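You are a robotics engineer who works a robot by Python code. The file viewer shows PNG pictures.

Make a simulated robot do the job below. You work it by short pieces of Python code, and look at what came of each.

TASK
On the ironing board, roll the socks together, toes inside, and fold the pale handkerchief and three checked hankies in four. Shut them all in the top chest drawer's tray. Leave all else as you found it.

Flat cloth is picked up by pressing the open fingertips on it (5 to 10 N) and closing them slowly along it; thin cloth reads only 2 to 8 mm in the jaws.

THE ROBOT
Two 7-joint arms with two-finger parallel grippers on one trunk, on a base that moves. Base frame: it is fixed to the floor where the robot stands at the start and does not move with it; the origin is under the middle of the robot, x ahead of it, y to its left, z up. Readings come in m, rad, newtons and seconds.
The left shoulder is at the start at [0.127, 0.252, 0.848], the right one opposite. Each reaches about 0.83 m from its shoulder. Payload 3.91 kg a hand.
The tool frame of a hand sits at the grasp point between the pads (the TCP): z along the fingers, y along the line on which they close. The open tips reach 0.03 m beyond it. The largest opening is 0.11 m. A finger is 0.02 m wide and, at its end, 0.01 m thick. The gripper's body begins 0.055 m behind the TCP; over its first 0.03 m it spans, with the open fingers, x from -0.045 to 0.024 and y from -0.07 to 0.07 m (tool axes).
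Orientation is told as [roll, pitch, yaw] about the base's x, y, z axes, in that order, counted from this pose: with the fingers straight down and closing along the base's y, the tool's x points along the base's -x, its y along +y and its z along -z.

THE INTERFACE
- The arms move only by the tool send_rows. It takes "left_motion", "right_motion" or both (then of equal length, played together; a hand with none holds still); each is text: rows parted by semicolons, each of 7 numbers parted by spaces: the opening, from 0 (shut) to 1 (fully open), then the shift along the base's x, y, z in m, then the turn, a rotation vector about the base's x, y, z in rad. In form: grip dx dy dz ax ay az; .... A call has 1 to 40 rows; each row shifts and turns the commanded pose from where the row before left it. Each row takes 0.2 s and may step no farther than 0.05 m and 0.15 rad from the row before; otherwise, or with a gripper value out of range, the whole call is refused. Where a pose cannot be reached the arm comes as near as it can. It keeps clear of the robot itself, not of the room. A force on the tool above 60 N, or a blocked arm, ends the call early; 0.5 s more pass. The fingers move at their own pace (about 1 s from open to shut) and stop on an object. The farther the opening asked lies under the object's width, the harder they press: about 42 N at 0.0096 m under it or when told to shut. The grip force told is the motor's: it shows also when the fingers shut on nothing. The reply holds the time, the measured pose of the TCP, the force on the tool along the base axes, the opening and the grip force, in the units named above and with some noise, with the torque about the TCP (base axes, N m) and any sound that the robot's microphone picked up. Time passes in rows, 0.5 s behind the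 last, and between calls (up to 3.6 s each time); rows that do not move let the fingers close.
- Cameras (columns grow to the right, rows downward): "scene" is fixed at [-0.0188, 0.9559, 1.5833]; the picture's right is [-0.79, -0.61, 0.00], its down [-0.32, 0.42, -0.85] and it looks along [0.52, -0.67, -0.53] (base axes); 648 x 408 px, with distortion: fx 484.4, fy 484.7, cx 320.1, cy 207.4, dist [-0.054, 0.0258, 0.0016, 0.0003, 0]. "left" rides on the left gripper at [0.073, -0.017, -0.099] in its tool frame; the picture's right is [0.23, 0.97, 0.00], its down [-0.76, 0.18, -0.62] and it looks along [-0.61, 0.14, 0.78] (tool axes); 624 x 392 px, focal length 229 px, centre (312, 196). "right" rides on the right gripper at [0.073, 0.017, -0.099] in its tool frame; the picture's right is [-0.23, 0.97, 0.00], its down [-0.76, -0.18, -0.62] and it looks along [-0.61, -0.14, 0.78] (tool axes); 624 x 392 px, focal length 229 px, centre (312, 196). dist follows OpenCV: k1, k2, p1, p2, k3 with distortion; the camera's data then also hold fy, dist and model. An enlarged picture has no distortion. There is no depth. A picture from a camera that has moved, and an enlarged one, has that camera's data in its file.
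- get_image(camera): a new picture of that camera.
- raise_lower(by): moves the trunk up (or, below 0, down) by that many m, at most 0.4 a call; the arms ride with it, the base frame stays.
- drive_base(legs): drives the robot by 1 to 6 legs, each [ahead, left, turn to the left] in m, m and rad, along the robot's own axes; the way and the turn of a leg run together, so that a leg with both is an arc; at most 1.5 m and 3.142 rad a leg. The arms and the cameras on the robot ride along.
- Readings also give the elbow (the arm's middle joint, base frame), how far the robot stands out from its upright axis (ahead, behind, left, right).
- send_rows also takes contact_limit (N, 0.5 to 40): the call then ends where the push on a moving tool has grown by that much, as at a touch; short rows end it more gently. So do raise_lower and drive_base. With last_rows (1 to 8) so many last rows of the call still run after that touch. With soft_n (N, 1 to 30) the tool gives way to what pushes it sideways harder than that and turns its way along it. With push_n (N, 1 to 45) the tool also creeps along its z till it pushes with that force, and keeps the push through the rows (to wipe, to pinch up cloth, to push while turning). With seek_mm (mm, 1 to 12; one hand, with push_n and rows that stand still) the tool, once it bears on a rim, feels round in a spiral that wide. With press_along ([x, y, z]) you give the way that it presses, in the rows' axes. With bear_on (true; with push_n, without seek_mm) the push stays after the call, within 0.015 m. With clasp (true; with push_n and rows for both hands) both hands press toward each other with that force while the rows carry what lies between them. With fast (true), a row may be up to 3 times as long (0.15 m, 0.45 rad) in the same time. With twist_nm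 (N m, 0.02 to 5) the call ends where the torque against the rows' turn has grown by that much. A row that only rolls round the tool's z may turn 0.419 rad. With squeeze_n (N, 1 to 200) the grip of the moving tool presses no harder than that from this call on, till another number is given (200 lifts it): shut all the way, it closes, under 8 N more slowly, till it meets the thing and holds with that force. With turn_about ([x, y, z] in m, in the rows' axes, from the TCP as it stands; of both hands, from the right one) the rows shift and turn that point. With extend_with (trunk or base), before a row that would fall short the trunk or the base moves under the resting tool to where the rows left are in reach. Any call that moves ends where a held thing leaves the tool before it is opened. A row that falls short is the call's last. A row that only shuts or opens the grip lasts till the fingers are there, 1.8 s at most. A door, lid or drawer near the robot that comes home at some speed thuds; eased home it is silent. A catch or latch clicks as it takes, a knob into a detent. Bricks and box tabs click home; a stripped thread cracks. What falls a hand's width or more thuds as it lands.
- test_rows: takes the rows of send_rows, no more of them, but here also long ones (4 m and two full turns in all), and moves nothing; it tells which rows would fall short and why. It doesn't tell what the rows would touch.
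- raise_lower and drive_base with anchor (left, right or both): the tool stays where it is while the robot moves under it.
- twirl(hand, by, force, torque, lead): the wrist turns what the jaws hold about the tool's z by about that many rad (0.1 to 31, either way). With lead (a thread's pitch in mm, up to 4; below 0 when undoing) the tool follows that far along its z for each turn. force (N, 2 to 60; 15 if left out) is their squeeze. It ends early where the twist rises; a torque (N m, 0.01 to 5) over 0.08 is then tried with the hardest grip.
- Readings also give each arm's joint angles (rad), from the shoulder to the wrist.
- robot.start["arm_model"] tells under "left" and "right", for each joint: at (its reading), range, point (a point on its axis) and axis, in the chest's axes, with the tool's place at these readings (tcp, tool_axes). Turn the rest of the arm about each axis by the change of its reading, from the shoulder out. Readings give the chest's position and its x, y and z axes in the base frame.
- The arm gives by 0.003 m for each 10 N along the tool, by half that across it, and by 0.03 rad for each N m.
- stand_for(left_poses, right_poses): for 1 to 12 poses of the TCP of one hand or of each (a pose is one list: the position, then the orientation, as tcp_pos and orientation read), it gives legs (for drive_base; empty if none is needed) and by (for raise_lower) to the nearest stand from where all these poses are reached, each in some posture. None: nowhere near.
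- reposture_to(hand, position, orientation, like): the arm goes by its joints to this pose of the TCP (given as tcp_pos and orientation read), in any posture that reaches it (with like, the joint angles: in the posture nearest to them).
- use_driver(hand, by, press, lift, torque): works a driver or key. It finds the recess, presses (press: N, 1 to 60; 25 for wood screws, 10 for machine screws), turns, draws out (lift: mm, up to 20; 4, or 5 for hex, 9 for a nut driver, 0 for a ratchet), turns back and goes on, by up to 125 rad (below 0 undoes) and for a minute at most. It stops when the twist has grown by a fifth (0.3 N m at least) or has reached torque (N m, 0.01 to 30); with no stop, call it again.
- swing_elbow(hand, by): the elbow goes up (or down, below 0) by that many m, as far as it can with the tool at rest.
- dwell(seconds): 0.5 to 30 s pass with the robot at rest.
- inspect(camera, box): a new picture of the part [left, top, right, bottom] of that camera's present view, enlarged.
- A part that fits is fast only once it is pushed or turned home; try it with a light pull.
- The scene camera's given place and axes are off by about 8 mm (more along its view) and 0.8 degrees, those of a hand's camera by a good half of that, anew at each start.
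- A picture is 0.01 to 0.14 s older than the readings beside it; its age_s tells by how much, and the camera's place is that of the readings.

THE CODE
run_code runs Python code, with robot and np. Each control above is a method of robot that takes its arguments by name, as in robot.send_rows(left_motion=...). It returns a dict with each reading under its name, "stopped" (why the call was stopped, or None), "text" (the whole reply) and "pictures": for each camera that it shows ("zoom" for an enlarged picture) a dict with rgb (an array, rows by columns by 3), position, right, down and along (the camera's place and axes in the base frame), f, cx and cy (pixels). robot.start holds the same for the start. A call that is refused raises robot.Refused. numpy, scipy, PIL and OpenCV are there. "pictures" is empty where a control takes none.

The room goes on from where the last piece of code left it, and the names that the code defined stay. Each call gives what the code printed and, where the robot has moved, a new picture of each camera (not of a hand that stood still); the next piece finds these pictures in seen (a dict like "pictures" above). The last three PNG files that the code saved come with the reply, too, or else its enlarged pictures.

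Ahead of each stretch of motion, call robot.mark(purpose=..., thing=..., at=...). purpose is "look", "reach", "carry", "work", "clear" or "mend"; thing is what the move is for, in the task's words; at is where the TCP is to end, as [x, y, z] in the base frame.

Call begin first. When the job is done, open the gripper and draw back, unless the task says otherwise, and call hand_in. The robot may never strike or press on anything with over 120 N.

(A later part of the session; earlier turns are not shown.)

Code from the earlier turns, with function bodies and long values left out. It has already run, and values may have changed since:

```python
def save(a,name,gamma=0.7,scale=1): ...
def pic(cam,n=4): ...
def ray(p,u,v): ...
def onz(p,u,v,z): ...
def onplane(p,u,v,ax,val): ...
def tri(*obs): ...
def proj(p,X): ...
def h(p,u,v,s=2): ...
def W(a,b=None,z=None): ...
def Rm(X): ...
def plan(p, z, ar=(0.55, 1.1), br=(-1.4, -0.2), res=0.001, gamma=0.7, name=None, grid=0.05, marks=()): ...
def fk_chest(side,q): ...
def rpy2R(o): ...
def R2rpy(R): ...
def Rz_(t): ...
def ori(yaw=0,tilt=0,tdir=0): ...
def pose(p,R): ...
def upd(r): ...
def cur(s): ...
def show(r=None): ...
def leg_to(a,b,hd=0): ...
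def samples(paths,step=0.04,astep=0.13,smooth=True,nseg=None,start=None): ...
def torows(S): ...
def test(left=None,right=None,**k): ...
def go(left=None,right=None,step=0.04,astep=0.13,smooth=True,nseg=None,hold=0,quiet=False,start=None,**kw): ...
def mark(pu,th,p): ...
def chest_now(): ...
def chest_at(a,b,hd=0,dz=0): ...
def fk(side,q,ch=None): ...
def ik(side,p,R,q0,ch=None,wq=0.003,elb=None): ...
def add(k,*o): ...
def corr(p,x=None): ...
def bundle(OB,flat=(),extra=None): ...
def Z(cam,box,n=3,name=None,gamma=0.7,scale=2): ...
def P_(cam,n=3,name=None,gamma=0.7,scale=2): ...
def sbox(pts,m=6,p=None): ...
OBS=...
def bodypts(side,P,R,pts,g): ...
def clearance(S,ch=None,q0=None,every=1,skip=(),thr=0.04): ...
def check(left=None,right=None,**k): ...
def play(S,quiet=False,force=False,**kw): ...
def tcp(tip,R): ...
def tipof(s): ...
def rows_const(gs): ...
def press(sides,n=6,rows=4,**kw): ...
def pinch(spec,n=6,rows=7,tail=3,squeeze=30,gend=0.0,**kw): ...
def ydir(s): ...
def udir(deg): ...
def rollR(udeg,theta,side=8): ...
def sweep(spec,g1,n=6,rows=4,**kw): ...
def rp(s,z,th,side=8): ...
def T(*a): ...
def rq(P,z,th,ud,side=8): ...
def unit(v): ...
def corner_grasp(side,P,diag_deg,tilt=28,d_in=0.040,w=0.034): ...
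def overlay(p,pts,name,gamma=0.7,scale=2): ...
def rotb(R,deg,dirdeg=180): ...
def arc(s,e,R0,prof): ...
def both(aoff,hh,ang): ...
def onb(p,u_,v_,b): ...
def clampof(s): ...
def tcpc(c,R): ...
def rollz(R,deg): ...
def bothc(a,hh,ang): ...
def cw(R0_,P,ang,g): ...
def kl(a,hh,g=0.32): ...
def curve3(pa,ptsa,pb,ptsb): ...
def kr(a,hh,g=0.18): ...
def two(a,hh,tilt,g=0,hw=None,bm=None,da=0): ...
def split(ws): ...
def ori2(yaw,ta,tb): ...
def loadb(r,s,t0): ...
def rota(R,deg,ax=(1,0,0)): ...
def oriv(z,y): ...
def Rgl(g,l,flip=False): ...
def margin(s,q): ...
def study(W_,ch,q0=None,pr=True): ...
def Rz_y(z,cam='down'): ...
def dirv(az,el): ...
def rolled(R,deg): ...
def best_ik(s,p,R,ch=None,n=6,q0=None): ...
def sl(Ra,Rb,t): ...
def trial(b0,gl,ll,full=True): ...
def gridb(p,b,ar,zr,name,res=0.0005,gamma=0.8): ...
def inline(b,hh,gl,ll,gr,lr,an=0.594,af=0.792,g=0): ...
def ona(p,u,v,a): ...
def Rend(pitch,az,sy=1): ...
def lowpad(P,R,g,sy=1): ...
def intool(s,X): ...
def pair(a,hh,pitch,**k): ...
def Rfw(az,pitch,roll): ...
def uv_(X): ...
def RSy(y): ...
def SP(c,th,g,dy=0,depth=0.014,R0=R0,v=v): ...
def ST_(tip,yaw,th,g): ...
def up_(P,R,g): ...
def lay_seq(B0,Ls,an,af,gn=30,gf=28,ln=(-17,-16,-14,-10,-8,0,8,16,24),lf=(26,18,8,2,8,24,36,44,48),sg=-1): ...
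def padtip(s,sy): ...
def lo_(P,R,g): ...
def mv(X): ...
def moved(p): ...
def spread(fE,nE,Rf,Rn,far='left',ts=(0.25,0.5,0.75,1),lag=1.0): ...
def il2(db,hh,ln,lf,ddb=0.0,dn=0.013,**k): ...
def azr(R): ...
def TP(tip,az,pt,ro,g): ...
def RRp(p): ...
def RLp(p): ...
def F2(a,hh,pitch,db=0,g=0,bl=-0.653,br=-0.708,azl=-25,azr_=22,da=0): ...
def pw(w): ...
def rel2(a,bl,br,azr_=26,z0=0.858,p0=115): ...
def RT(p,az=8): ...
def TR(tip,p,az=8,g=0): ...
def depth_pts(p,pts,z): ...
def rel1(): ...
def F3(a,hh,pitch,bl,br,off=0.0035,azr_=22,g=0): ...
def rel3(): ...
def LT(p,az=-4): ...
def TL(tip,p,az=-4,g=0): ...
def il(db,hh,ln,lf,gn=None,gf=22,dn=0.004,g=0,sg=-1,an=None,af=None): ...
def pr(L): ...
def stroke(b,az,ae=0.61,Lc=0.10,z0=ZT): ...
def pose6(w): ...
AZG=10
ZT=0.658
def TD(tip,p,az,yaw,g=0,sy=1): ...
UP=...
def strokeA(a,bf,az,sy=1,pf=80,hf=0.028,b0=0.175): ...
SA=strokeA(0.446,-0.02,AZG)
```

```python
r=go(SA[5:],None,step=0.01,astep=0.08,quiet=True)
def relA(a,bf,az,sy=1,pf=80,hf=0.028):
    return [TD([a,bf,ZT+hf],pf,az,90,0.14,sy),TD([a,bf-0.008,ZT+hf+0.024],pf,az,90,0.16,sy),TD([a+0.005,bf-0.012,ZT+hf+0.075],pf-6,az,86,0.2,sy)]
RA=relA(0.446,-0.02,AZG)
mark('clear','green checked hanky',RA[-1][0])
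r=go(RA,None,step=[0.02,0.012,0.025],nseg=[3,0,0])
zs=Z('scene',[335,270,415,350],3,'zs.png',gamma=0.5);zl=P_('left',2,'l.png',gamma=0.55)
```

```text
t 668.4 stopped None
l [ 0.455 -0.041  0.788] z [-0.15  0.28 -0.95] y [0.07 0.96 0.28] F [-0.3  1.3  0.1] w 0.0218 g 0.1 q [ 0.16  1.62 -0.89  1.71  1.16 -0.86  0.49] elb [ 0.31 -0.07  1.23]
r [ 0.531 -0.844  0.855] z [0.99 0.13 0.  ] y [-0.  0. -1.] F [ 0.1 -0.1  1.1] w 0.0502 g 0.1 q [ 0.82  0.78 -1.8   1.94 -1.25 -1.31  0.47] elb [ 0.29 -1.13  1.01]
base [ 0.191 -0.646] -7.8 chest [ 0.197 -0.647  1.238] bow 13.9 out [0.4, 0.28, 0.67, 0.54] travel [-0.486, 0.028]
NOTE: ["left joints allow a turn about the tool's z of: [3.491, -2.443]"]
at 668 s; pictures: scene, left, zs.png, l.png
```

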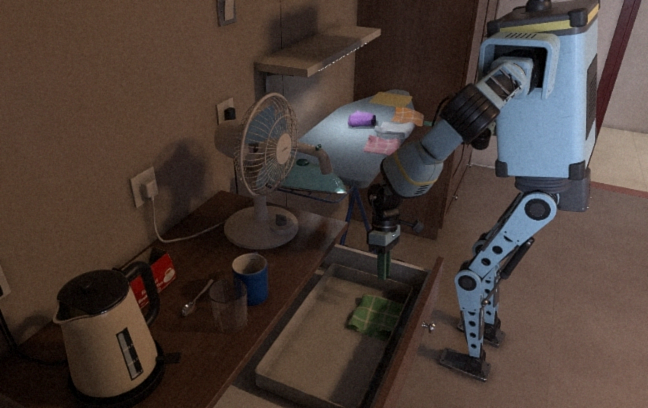

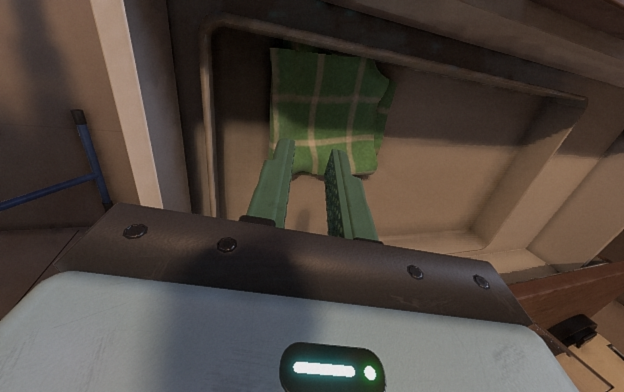

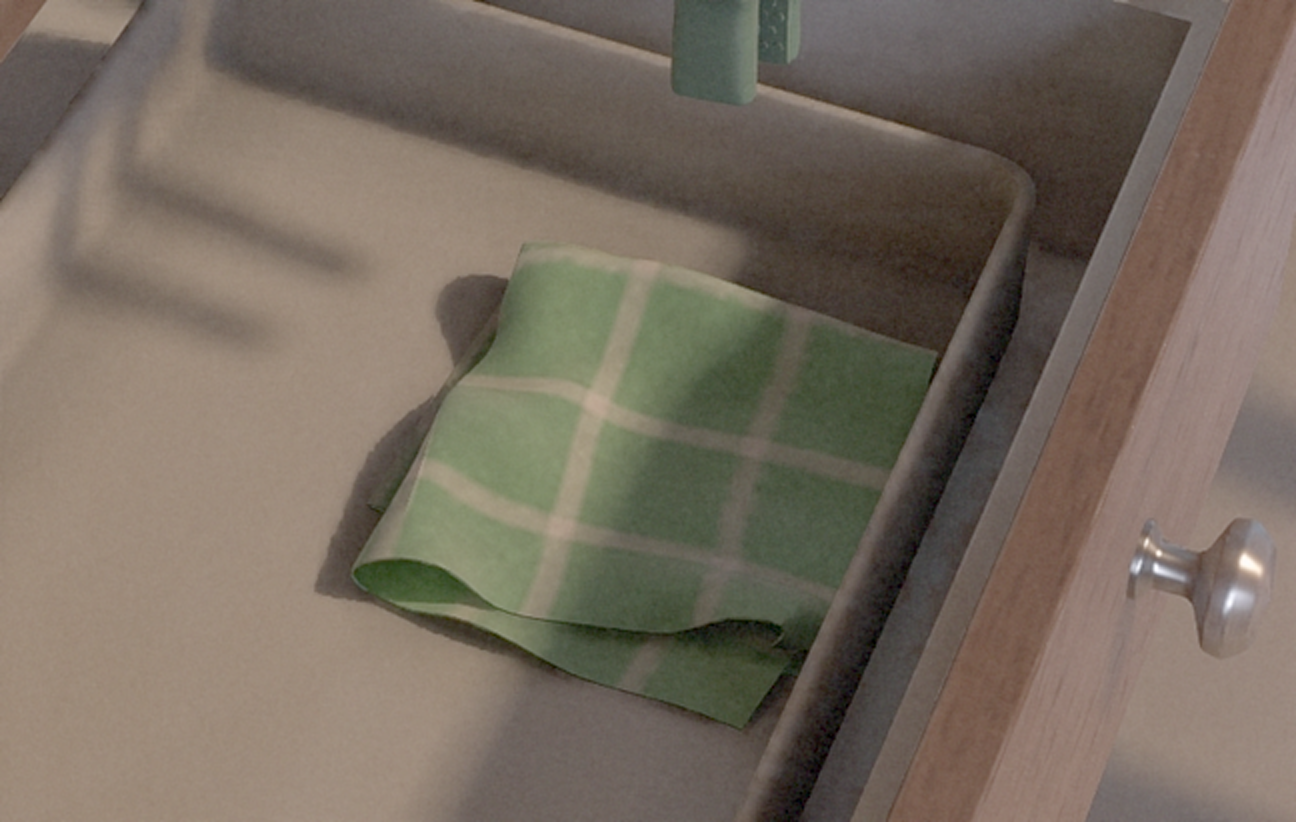

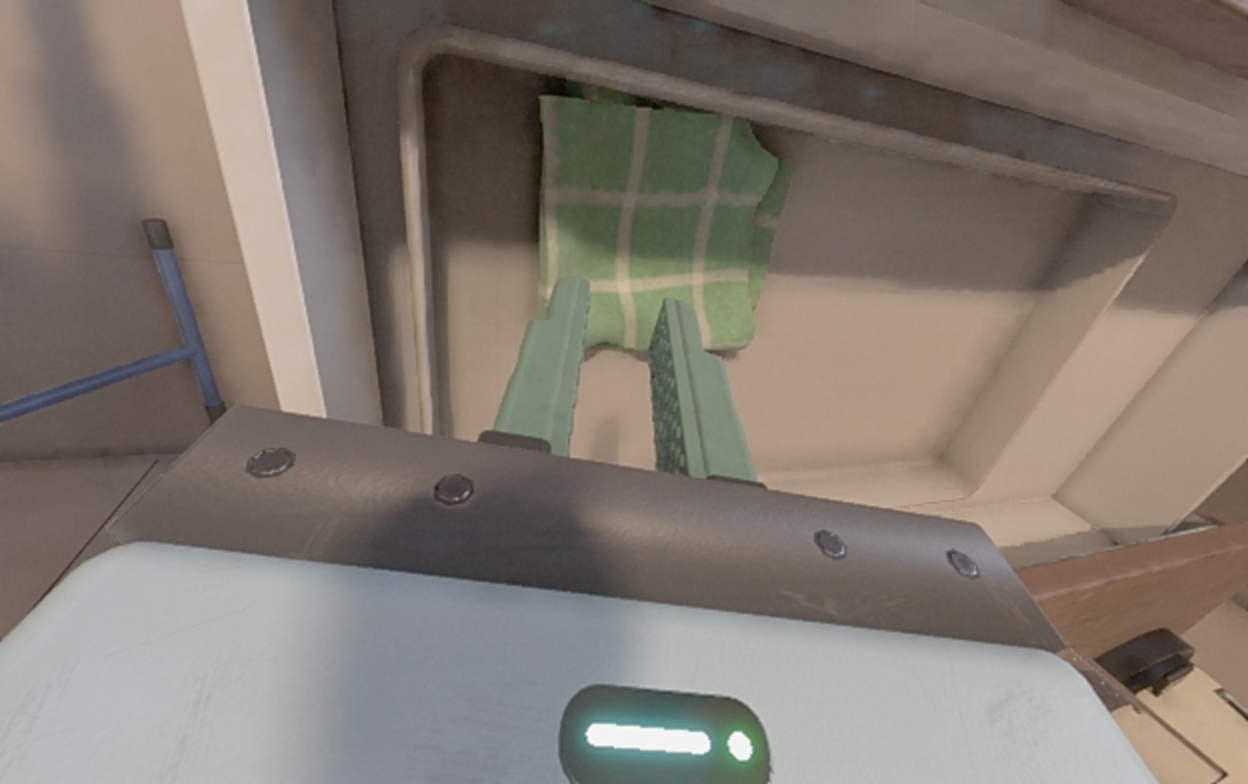

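```python
z2=Z('left',[255,25,415,185],5,'zl.png',gamma=0.5)
zz=Z('scene',[365,315,400,345],5,'zs.png',gamma=0.45)
for uv in [(540,96),(745,120),(778,160),(795,162),(750,345),(560,345)]: print(uv,Rm(onz(zl,uv[0]/2,uv[1]/2,0.664)))
```

```text
(540, 96) [ 0.391 -0.051  0.664]
(745, 120) [0.383 0.047 0.664]
(778, 160) [0.397 0.072 0.664]
(795, 162) [0.397 0.082 0.664]
(750, 345) [0.502 0.092 0.664]
(560, 345) [ 0.504 -0.031  0.664]
at 668 s; pictures: zl.png, zs.png
```

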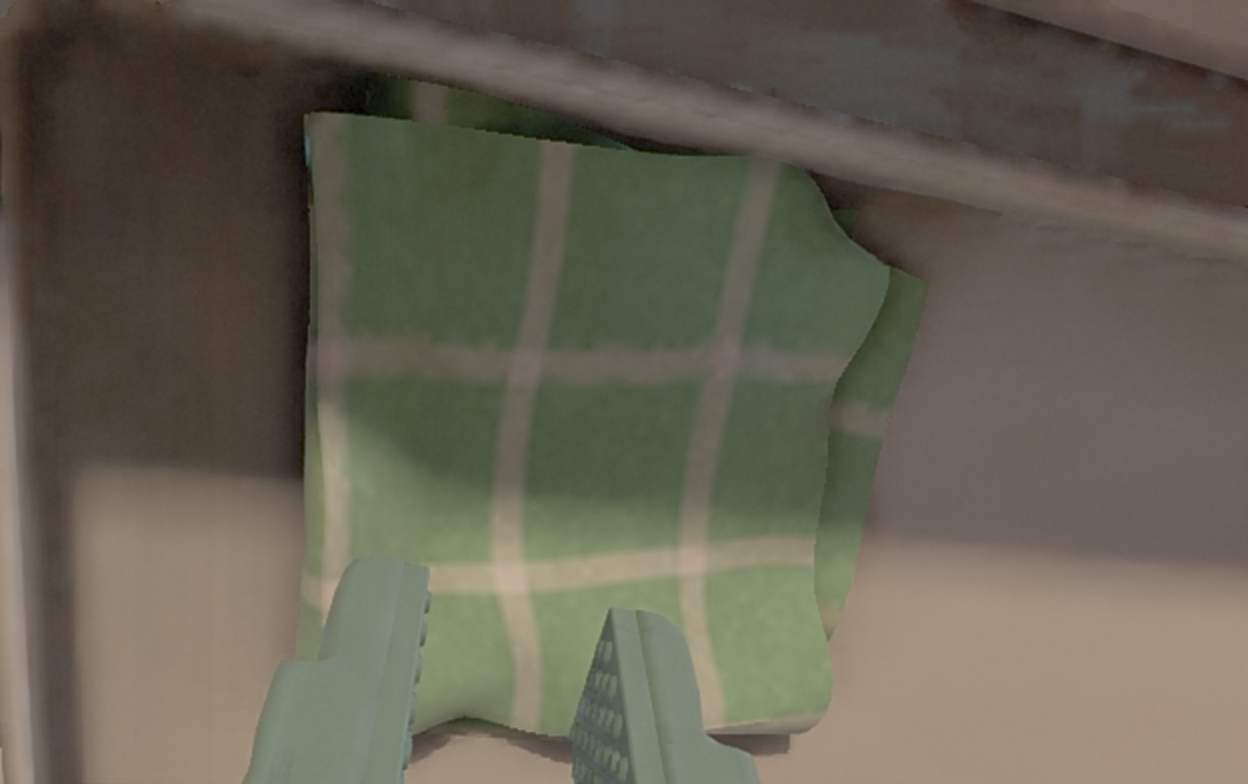

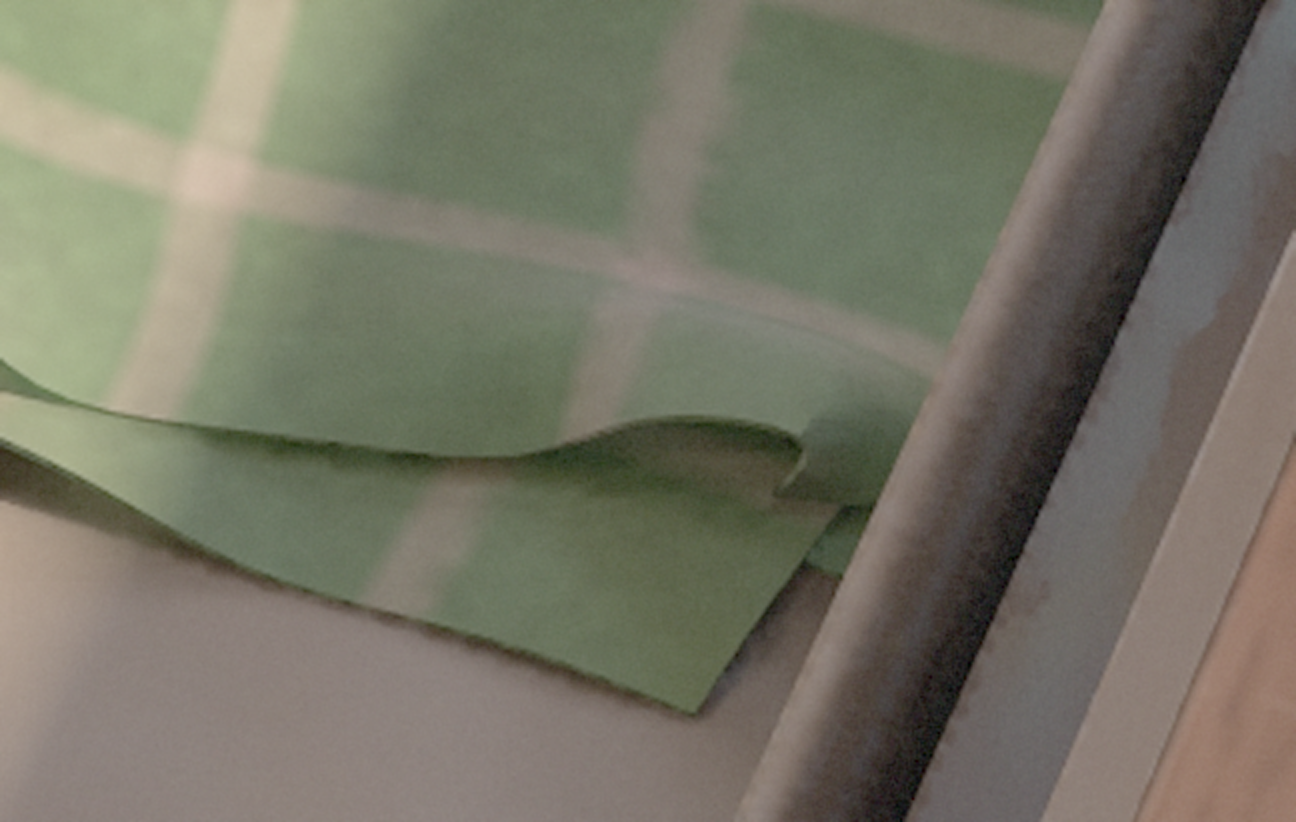

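```python
AZP=-15;bp=-0.641
BK=[TD([0.475,-0.07,0.845],54,AZG,66,0.3),TD([0.535,-0.20,0.885],30,5,25,0.36),TD([0.555,-0.36,0.88],14,0,0,0.42),TD([0.565,-0.53,0.855],2,-10,0,0.46),lowpad([0.578,bp,0.812],LT(-6,AZP),0.48,1)]
if check(BK,None,step=0.045,astep=0.14):
    mark('reach','pink checked hanky',BK[-1][0])
    r=go(BK,None,step=0.045,astep=0.14)
    pS=Z('scene',[355,120,425,172],3,'s.png');pL=P_('left',2,'l.png')
```

```text
TEST 23 rows: every row is in reach
left ik err 0.0000 q [ 0.37  0.42 -1.32  1.69 -1.56 -1.19  0.29] elb [ 0.31 -0.3   0.92]
right ik err 0.0000 q [ 0.82  0.78 -1.8   1.94 -1.25 -1.31  0.47] elb [ 0.29 -1.13  1.01]
hands (0.144, 'body', 'body', 24)
near: {}
t 673.6 stopped None
l [ 0.546 -0.633  0.836] z [ 0.96 -0.26  0.1 ] y [-0.1   0.    0.99] F [0.  1.3 0.4] w 0.0518 g 0.0 q [ 0.35  0.41 -1.3   1.69 -1.57 -1.17  0.28] elb [ 0.31 -0.3   0.92]
r [ 0.531 -0.844  0.855] z [0.99 0.13 0.  ] y [-0.  0. -1.] F [-0.2 -0.1  1.5] w 0.0502 g 0.1 q [ 0.82  0.78 -1.8   1.94 -1.25 -1.31  0.47] elb [ 0.29 -1.13  1.01]
base [ 0.191 -0.646] -7.8 chest [ 0.197 -0.647  1.238] bow 13.9 out [0.4, 0.28, 0.43, 0.54] travel [-0.486, 0.028]
NOTE: ["left joints allow a turn about the tool's z of: [3.316, -2.618]"]
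at 674 s; pictures: scene, left, s.png, l.png
```

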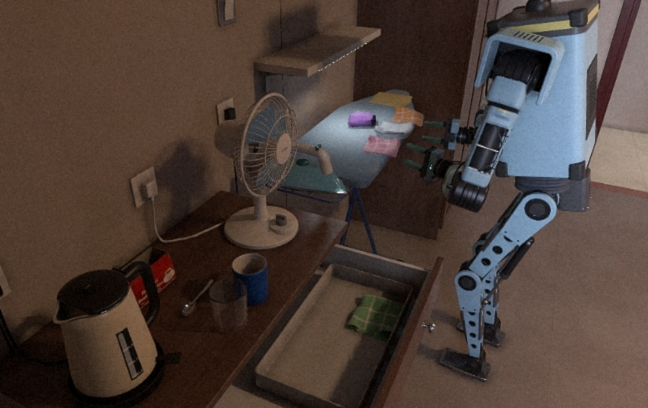

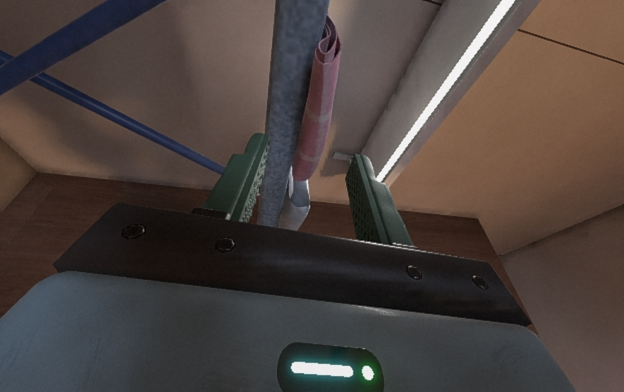

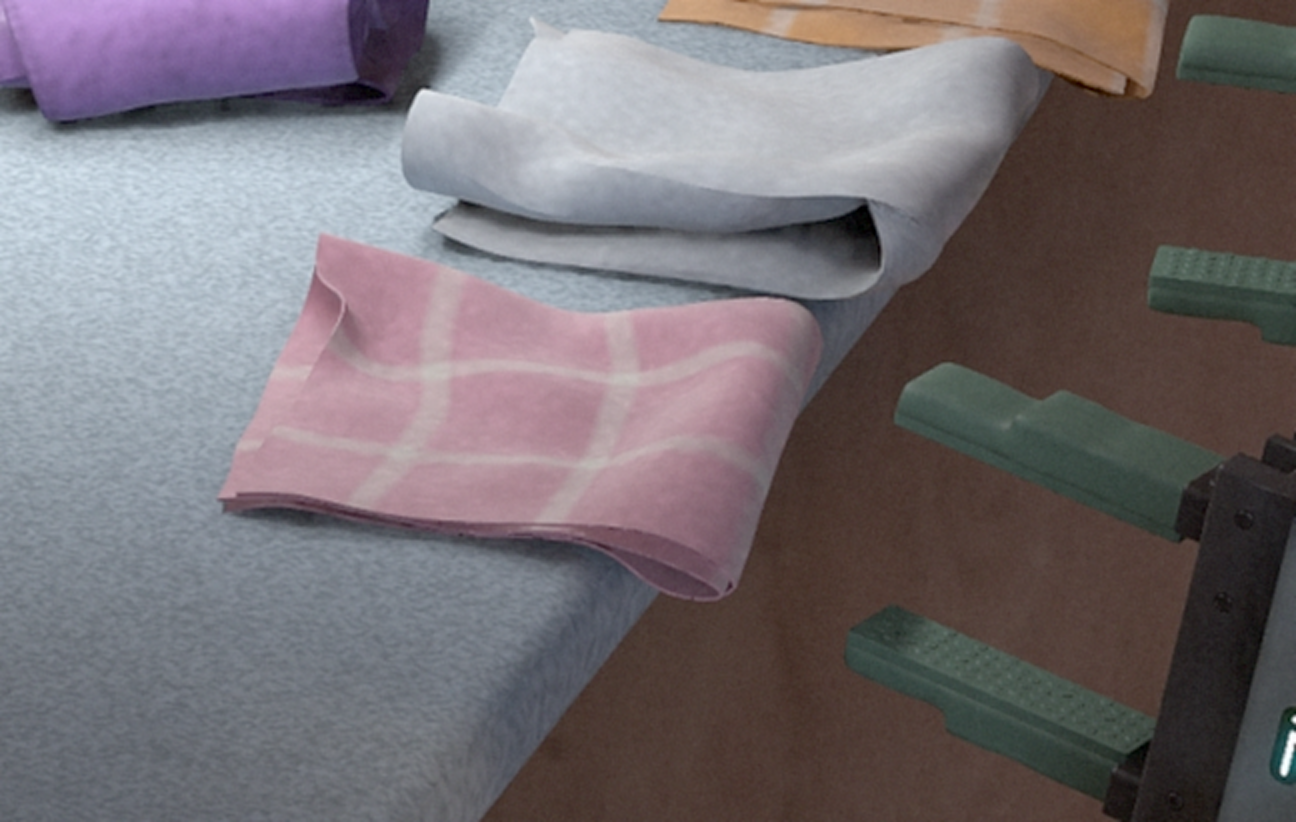

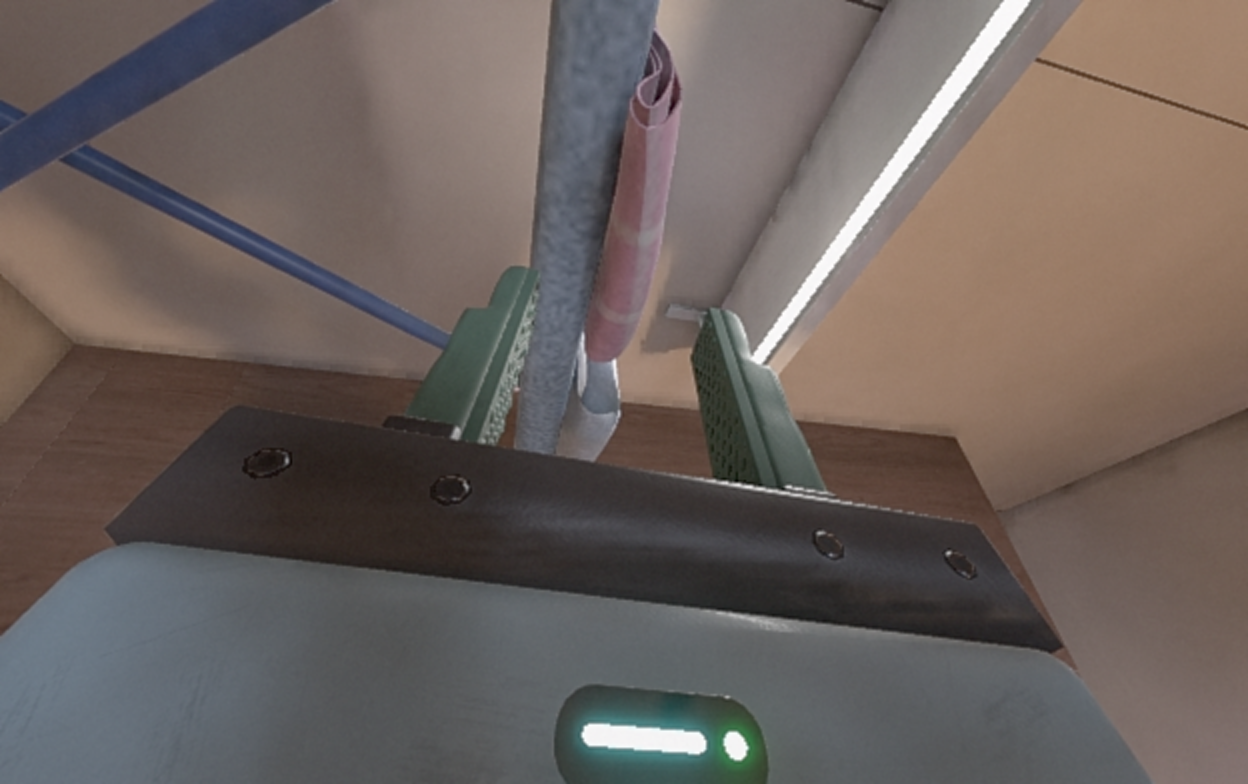

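```python
print(T(h(pL,655,125),h(pS,735,588)))
print(T(h(pL,648,238),h(pS,768,487)))
print(T(h(pL,625,320),h(pS,802,392)))
print('pale',T(h(pL,603,413),h(pS,880,240)))
for uv in [(220,498),(322,235)]: print(Rm(onz(pS,uv[0]/2,uv[1]/2,0.838)),Rm(onz(pS,uv[0]/2,uv[1]/2,0.86)))
```

```text
(array([ 0.595, -0.589,  0.834]), [0.0007, 0.0007])
(array([ 0.599, -0.625,  0.842]), [0.001, 0.001])
(array([ 0.606, -0.671,  0.846]), [0.0017, 0.0017])
pale (array([ 0.612, -0.753,  0.852]), [0.002, 0.002])
[ 0.713 -0.576  0.838] [ 0.698 -0.531  0.86 ]
[ 0.744 -0.731  0.838] [ 0.728 -0.681  0.86 ]
at 674 s; pictures: none, as the robot has not moved
```

```python
bp=-0.640
G=[lowpad([0.603,bp,0.815],LT(-5,AZP),0.46,1),lowpad([0.6135,bp,0.824],LT(-3,AZP),0.44,1),lowpad([0.614,bp,0.838],LT(0,AZP),0.28,1),TL([0.614,bp,0.843],0,AZP,0.0)]
mark('reach','pink checked hanky',G[-1][0])
r=go(G,None,step=[0.015,0.009,0.007,0.01],nseg=[0,0,3,3],hold=2)
zl=Z('left',[240,30,400,230],4,'zl.png');pS=Z('scene',[355,120,425,172],3,'s.png')
OBS.pop('pink',None)
AP2=-21
CY=[TD([0.607,bp,0.875],10,-17,0),TD([0.585,bp+0.004,0.912],17,AP2,0),TD([0.562,-0.60,0.92],18,AP2,2),TD([0.552,-0.45,0.912],18,AP2,14),TD([0.548,-0.25,0.91],22,AP2,40),TD([0.54,-0.02,0.89],24,AP2,72),TD([0.54,0.14,0.84],24,AP2,88),TD([0.548,0.185,0.785],24,AP2,90)]
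SP=strokeA(0.558,-0.025,AP2)
stp=[0.015,0.018,0.02,0.032,0.038,0.038,0.035,0.022]
print(check(CY+SP,None,step=stp+[0.016]*7))
```

```text
t 676.1 stopped None
l [ 0.585 -0.631  0.843] z [ 0.97 -0.26  0.  ] y [-0.  0.  1.] F [0.1 0.9 0.5] w 0.0083 g 27.4 q [ 0.4   0.44 -1.24  1.75 -1.37 -1.08  0.2 ] elb [ 0.32 -0.29  0.93]
r [ 0.531 -0.844  0.855] z [0.99 0.13 0.  ] y [-0.  0. -1.] F [-0.3  0.1  1.2] w 0.0502 g 0.1 q [ 0.82  0.78 -1.8   1.94 -1.25 -1.31  0.47] elb [ 0.29 -1.13  1.01]
base [ 0.191 -0.646] -7.8 chest [ 0.197 -0.647  1.238] bow 13.9 out [0.42, 0.28, 0.43, 0.54] travel [-0.486, 0.028]
NOTE: ["left joints allow a turn about the tool's z of: [3.316, -2.793]"]
TEST 52 rows: every row is in reach
left ik err 0.0001 q [ 0.37  1.39 -1.14  1.36  0.8  -0.26  0.73] elb [ 0.32 -0.08  1.15]
right ik err 0.0000 q [ 0.82  0.78 -1.8   1.94 -1.25 -1.31  0.47] elb [ 0.29 -1.13  1.01]
hands (0.153, 'body', 'body', 4)
near: {('left', 'rimR'): (0.018, 'body', 48), ('left', 'dside'): (0.013, 'body', 52)}
True
at 676 s; pictures: scene, left, zl.png, s.png
```

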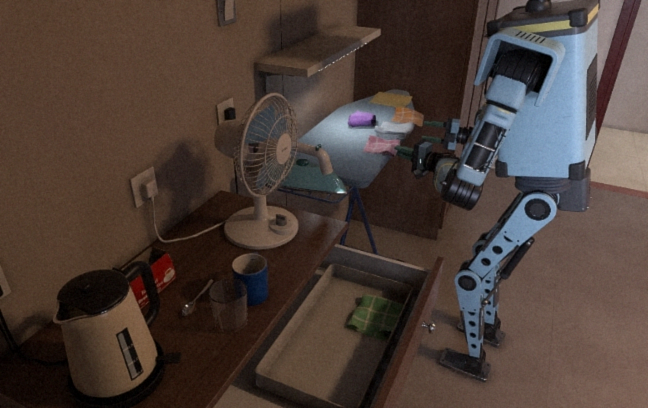

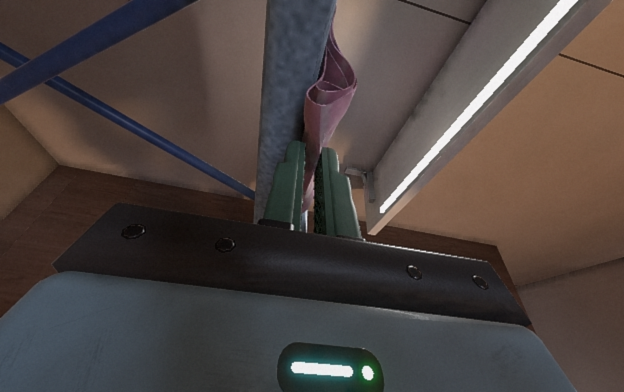

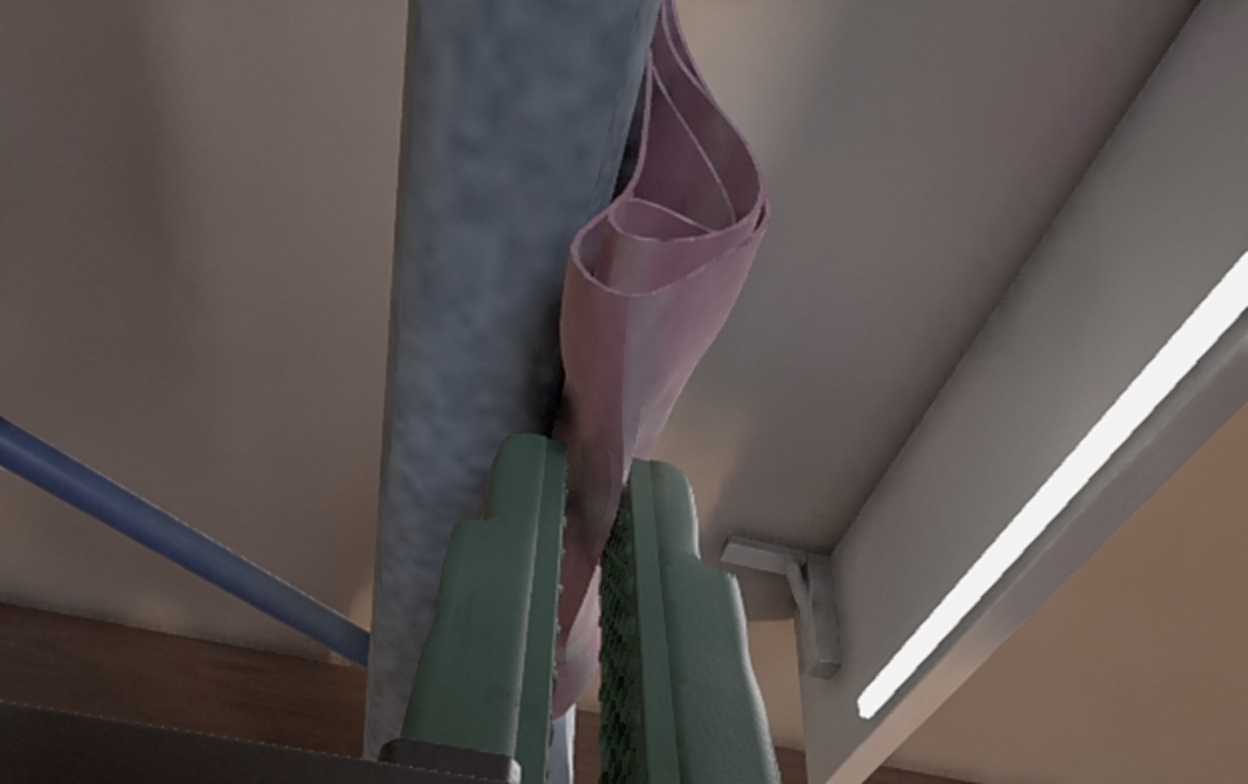

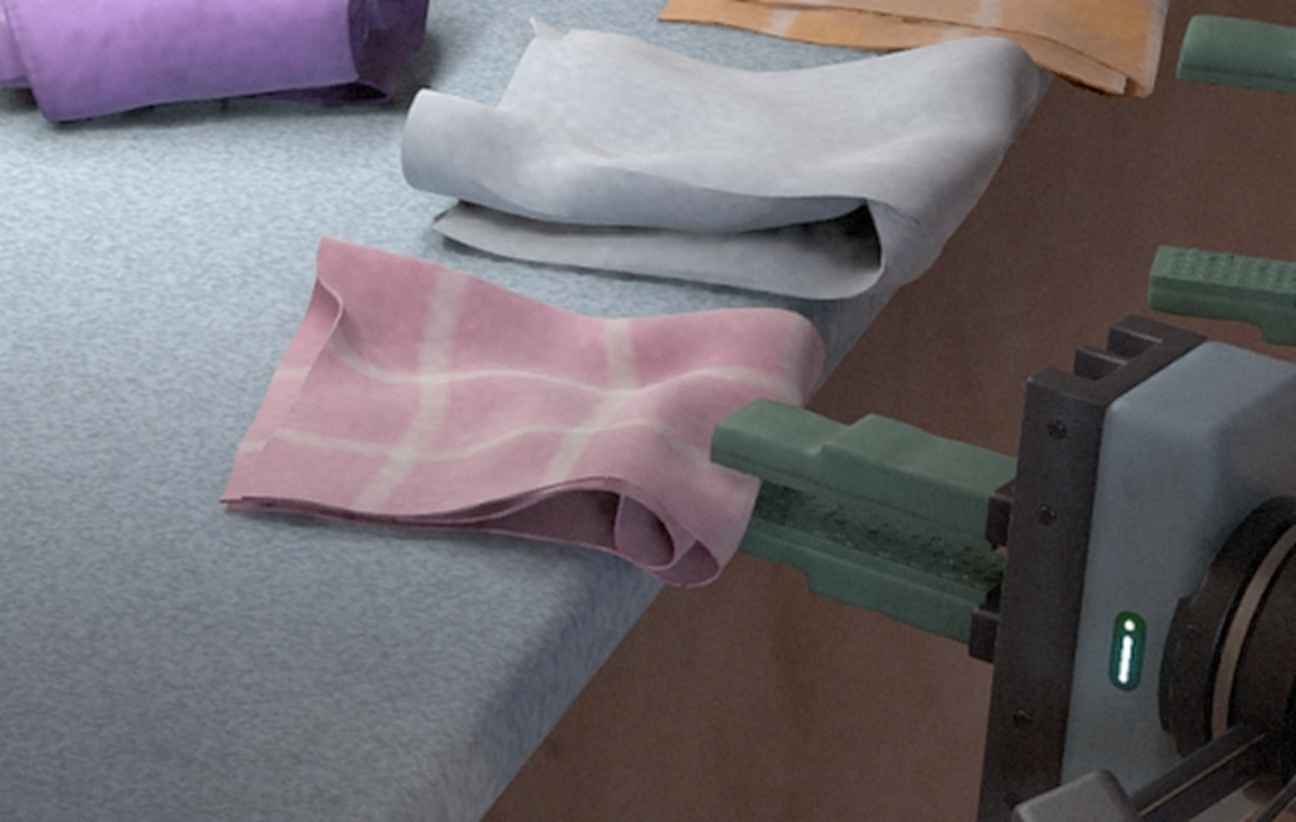

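```python
mark('carry','pink checked hanky',SP[-1][0])
r=go(CY[:2],None,step=stp[:2])
zl=Z('left',[200,10,400,230],3,'zl.png');pS=Z('scene',[355,110,435,172],3,'s.png')
```

```text
t 678.0 stopped None
l [ 0.558 -0.625  0.919] z [ 0.89 -0.36 -0.27] y [ 0.29 -0.01  0.96] F [-0.1  0.7  0.1] w 0.0086 g 28.9 q [ 0.4   0.56 -1.16  2.23 -0.79 -1.12 -0.26] elb [ 0.33 -0.26  0.94]
r [ 0.531 -0.844  0.855] z [0.99 0.13 0.  ] y [-0.  0. -1.] F [-0.1  0.   1.2] w 0.0502 g 0.1 q [ 0.82  0.78 -1.8   1.94 -1.25 -1.31  0.47] elb [ 0.29 -1.13  1.01]
base [ 0.191 -0.646] -7.8 chest [ 0.197 -0.647  1.238] bow 13.9 out [0.4, 0.28, 0.48, 0.54] travel [-0.486, 0.028]
NOTE: ["left joints allow a turn about the tool's z of: [3.84, -1.745]"]
at 678 s; pictures: scene, left, zl.png, s.png
```

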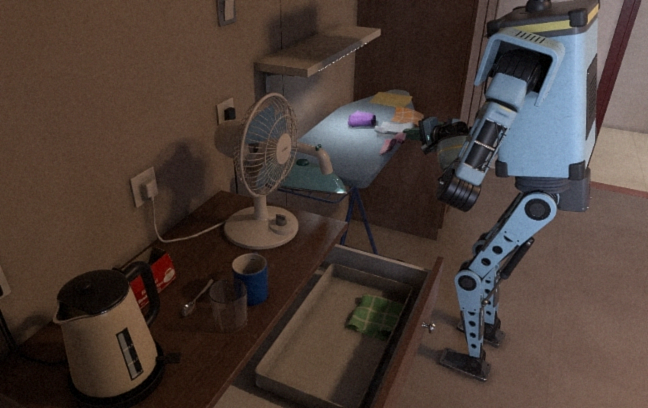

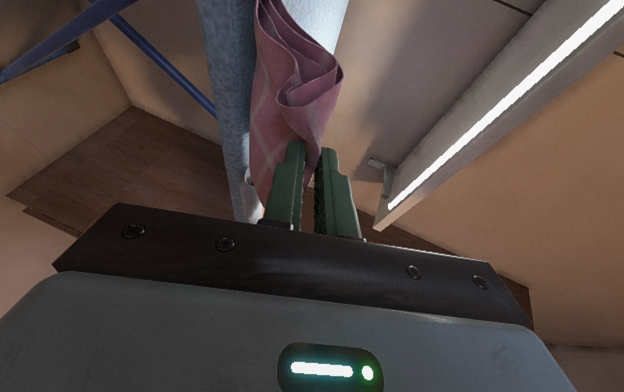

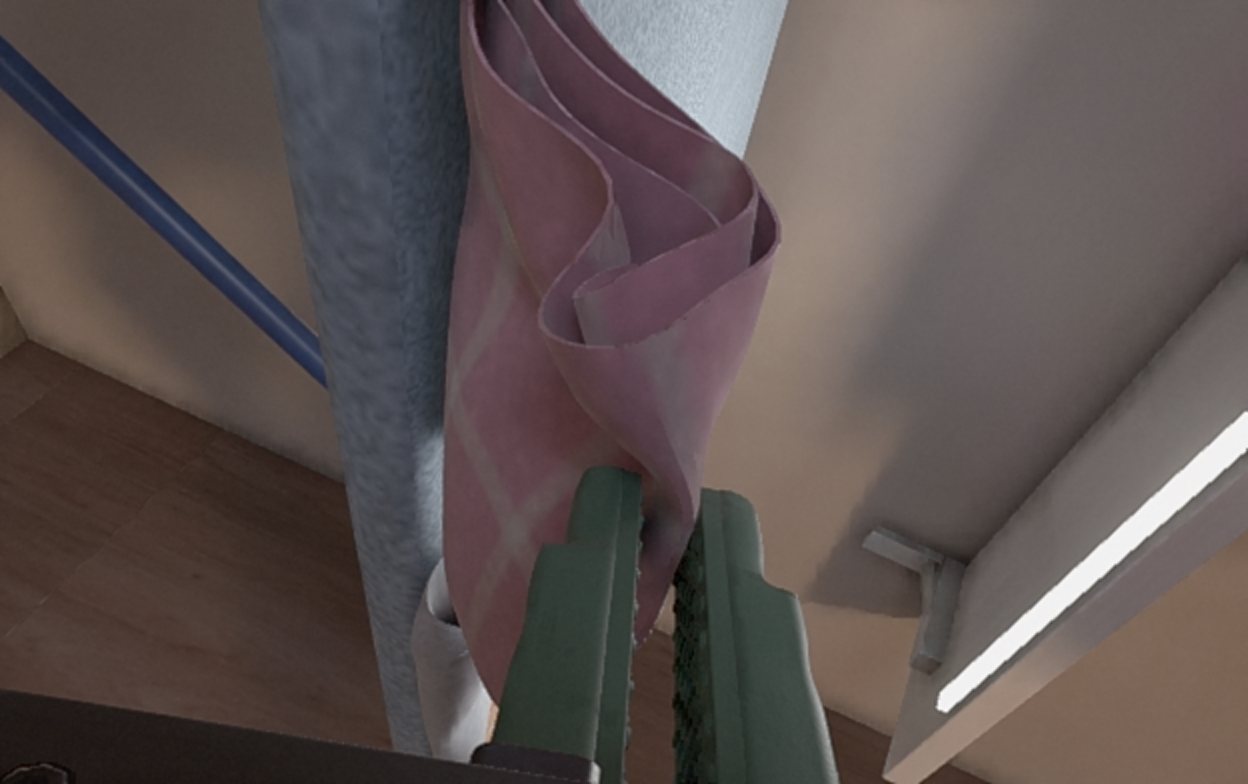

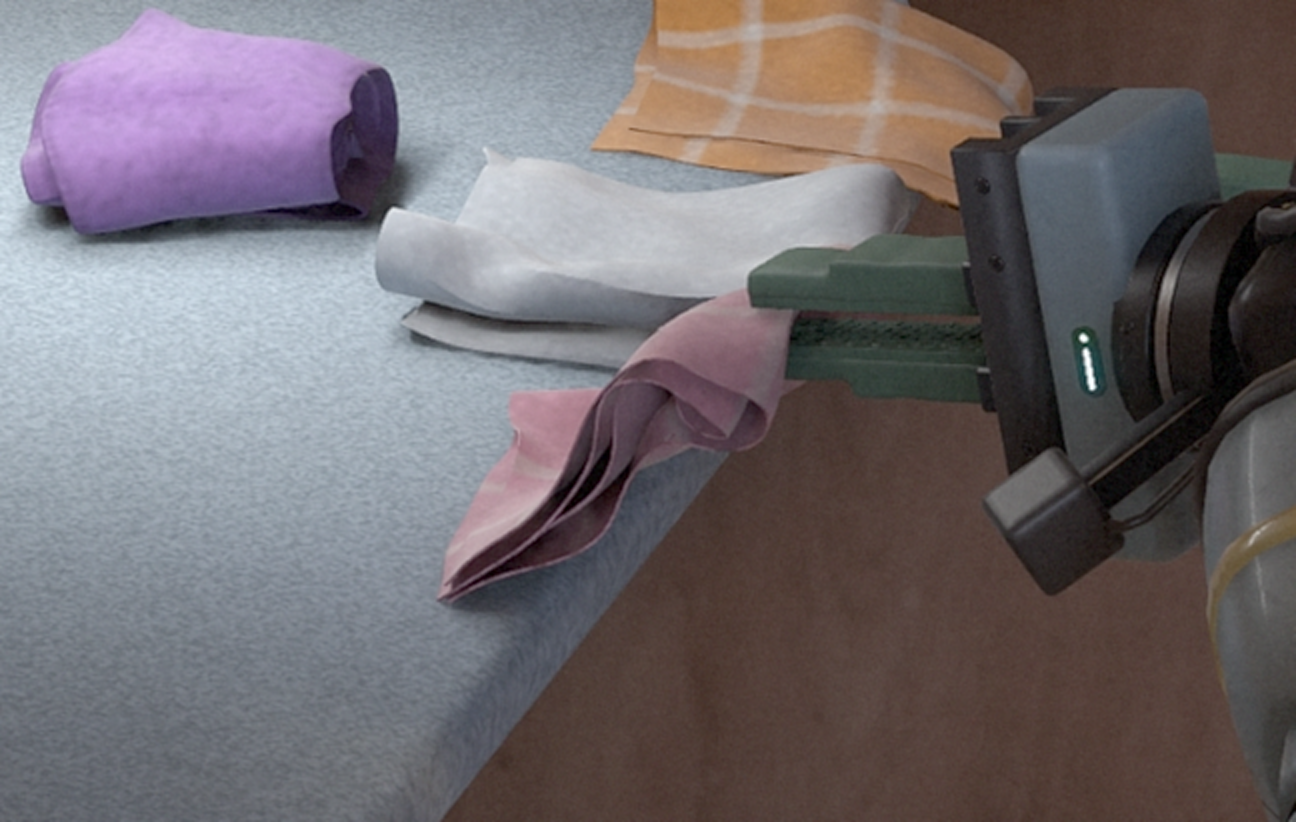

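```python
w=TD([0.588,-0.625,0.948],16,AP2,0)
r=go([w],None,step=0.01)
zl=Z('left',[180,10,400,230],3,'zl.png');pS=Z('scene',[355,105,435,167],3,'s.png')
```

```text
t 679.3 stopped None
l [ 0.561 -0.614  0.956] z [ 0.9  -0.36 -0.26] y [0.28 0.   0.96] F [ 0.1  0.7 -0.1] w 0.0086 g 28.7 q [ 0.44  0.6  -1.14  2.34 -0.72 -1.18 -0.32] elb [ 0.34 -0.25  0.95]
r [ 0.531 -0.844  0.855] z [0.99 0.13 0.  ] y [-0.  0. -1.] F [ 0.  -0.3  1.6] w 0.0502 g 0.1 q [ 0.82  0.78 -1.8   1.94 -1.25 -1.31  0.47] elb [ 0.29 -1.13  1.01]
base [ 0.191 -0.646] -7.8 chest [ 0.197 -0.647  1.238] bow 13.9 out [0.4, 0.28, 0.49, 0.54] travel [-0.486, 0.028]
NOTE: ["left joints allow a turn about the tool's z of: [3.84, -1.745]"]
at 680 s; pictures: scene, left, zl.png, s.png
```

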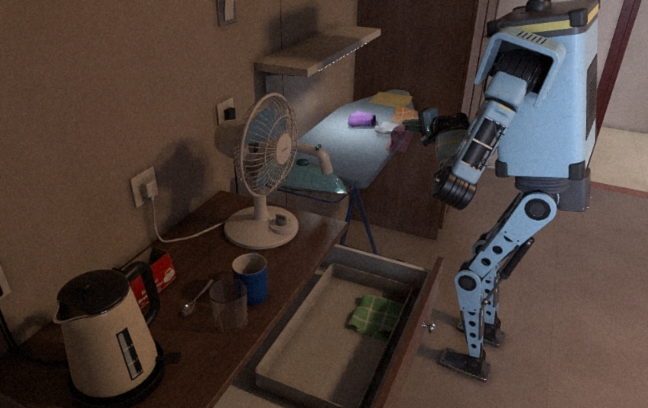

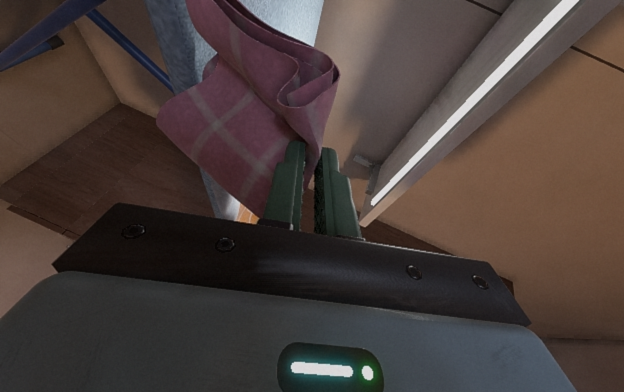

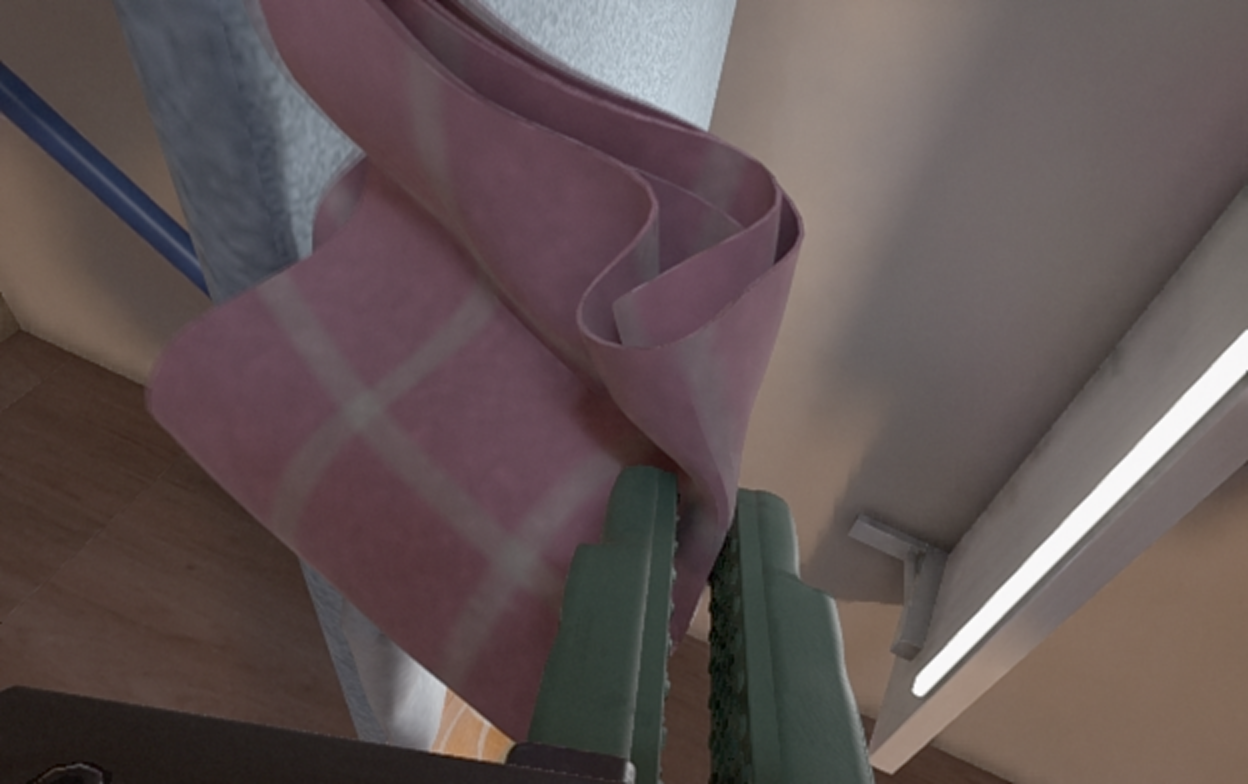

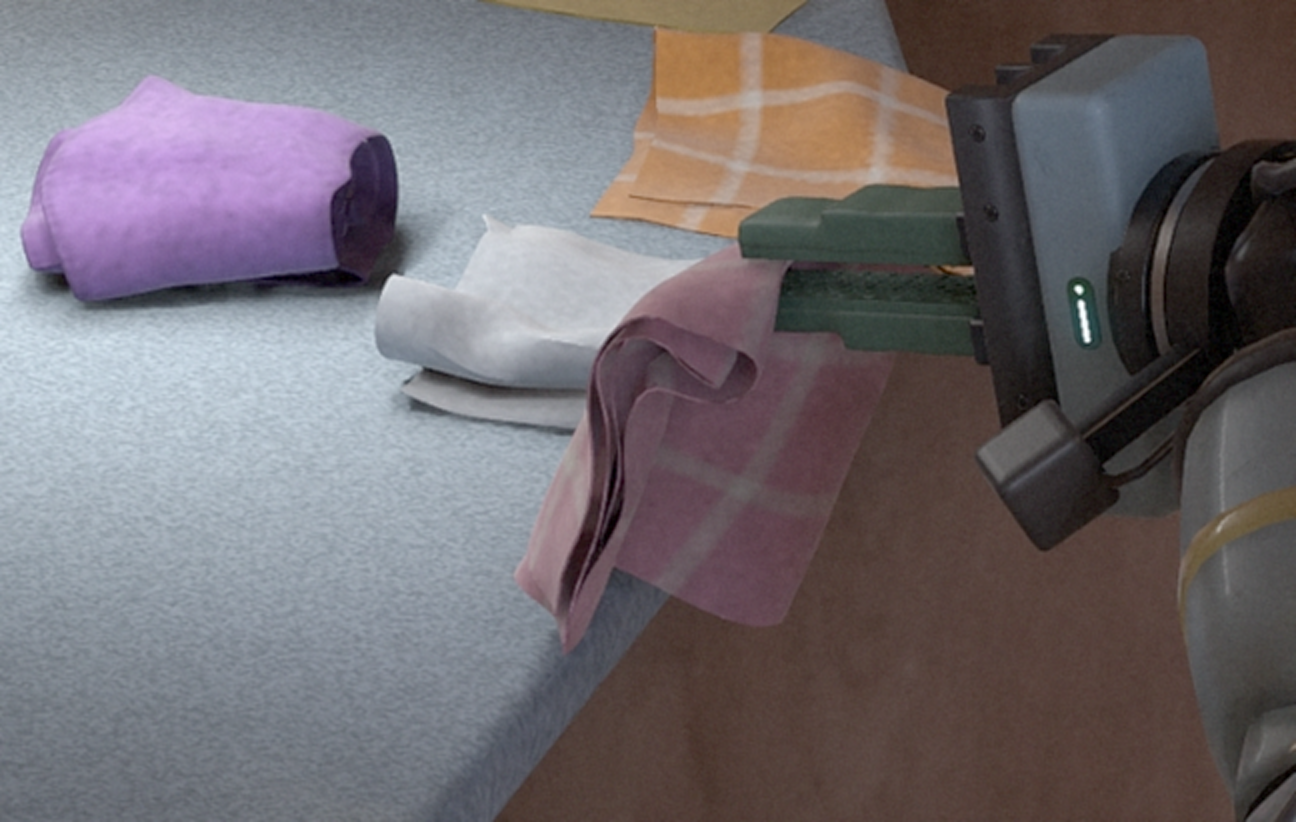

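```python
CY2=[TD([0.562,-0.57,0.938],17,AP2,3),TD([0.550,-0.45,0.915],18,AP2,14)]+CY[4:]
stp2=[0.022,0.032,0.038,0.038,0.035,0.022]
if check(CY2,None,step=stp2):
    mark('carry','pink checked hanky',SP[-1][0])
    r=go(CY2,None,step=stp2)
    zs=Z('scene',[260,270,370,380],3,'zs.png',gamma=0.55);zl=P_('left',2,'l.png',gamma=0.55)
```

```text
TEST 27 rows: every row is in reach
left ik err 0.0000 q [ 0.22  1.28 -0.93  1.07 -0.18 -0.83  1.12] elb [ 0.31 -0.09  1.12]
right ik err 0.0000 q [ 0.82  0.78 -1.8   1.94 -1.25 -1.31  0.47] elb [ 0.29 -1.13  1.01]
hands (0.171, 'body', 'body', 0)
near: {}
t 685.9 stopped None
l [0.538 0.159 0.796] z [ 0.36  0.85 -0.38] y [-0.    0.41  0.91] F [-0.   0.7  0.2] w 0.0086 g 29.7 q [ 0.15  1.26 -0.8   1.06 -0.21 -0.83  1.08] elb [ 0.3  -0.09  1.11]
r [ 0.531 -0.844  0.855] z [0.99 0.13 0.  ] y [-0.  0. -1.] F [-0.2  0.   1.3] w 0.0502 g 0.0 q [ 0.82  0.78 -1.8   1.94 -1.25 -1.31  0.47] elb [ 0.29 -1.13  1.01]
base [ 0.191 -0.646] -7.8 chest [ 0.196 -0.647  1.238] bow 13.8 out [0.4, 0.28, 0.88, 0.54] travel [-0.486, 0.028]
NOTE: ["left joints allow a turn about the tool's z of: [4.363, -6.283]"]
at 687 s; pictures: scene, left, zs.png, l.png
```

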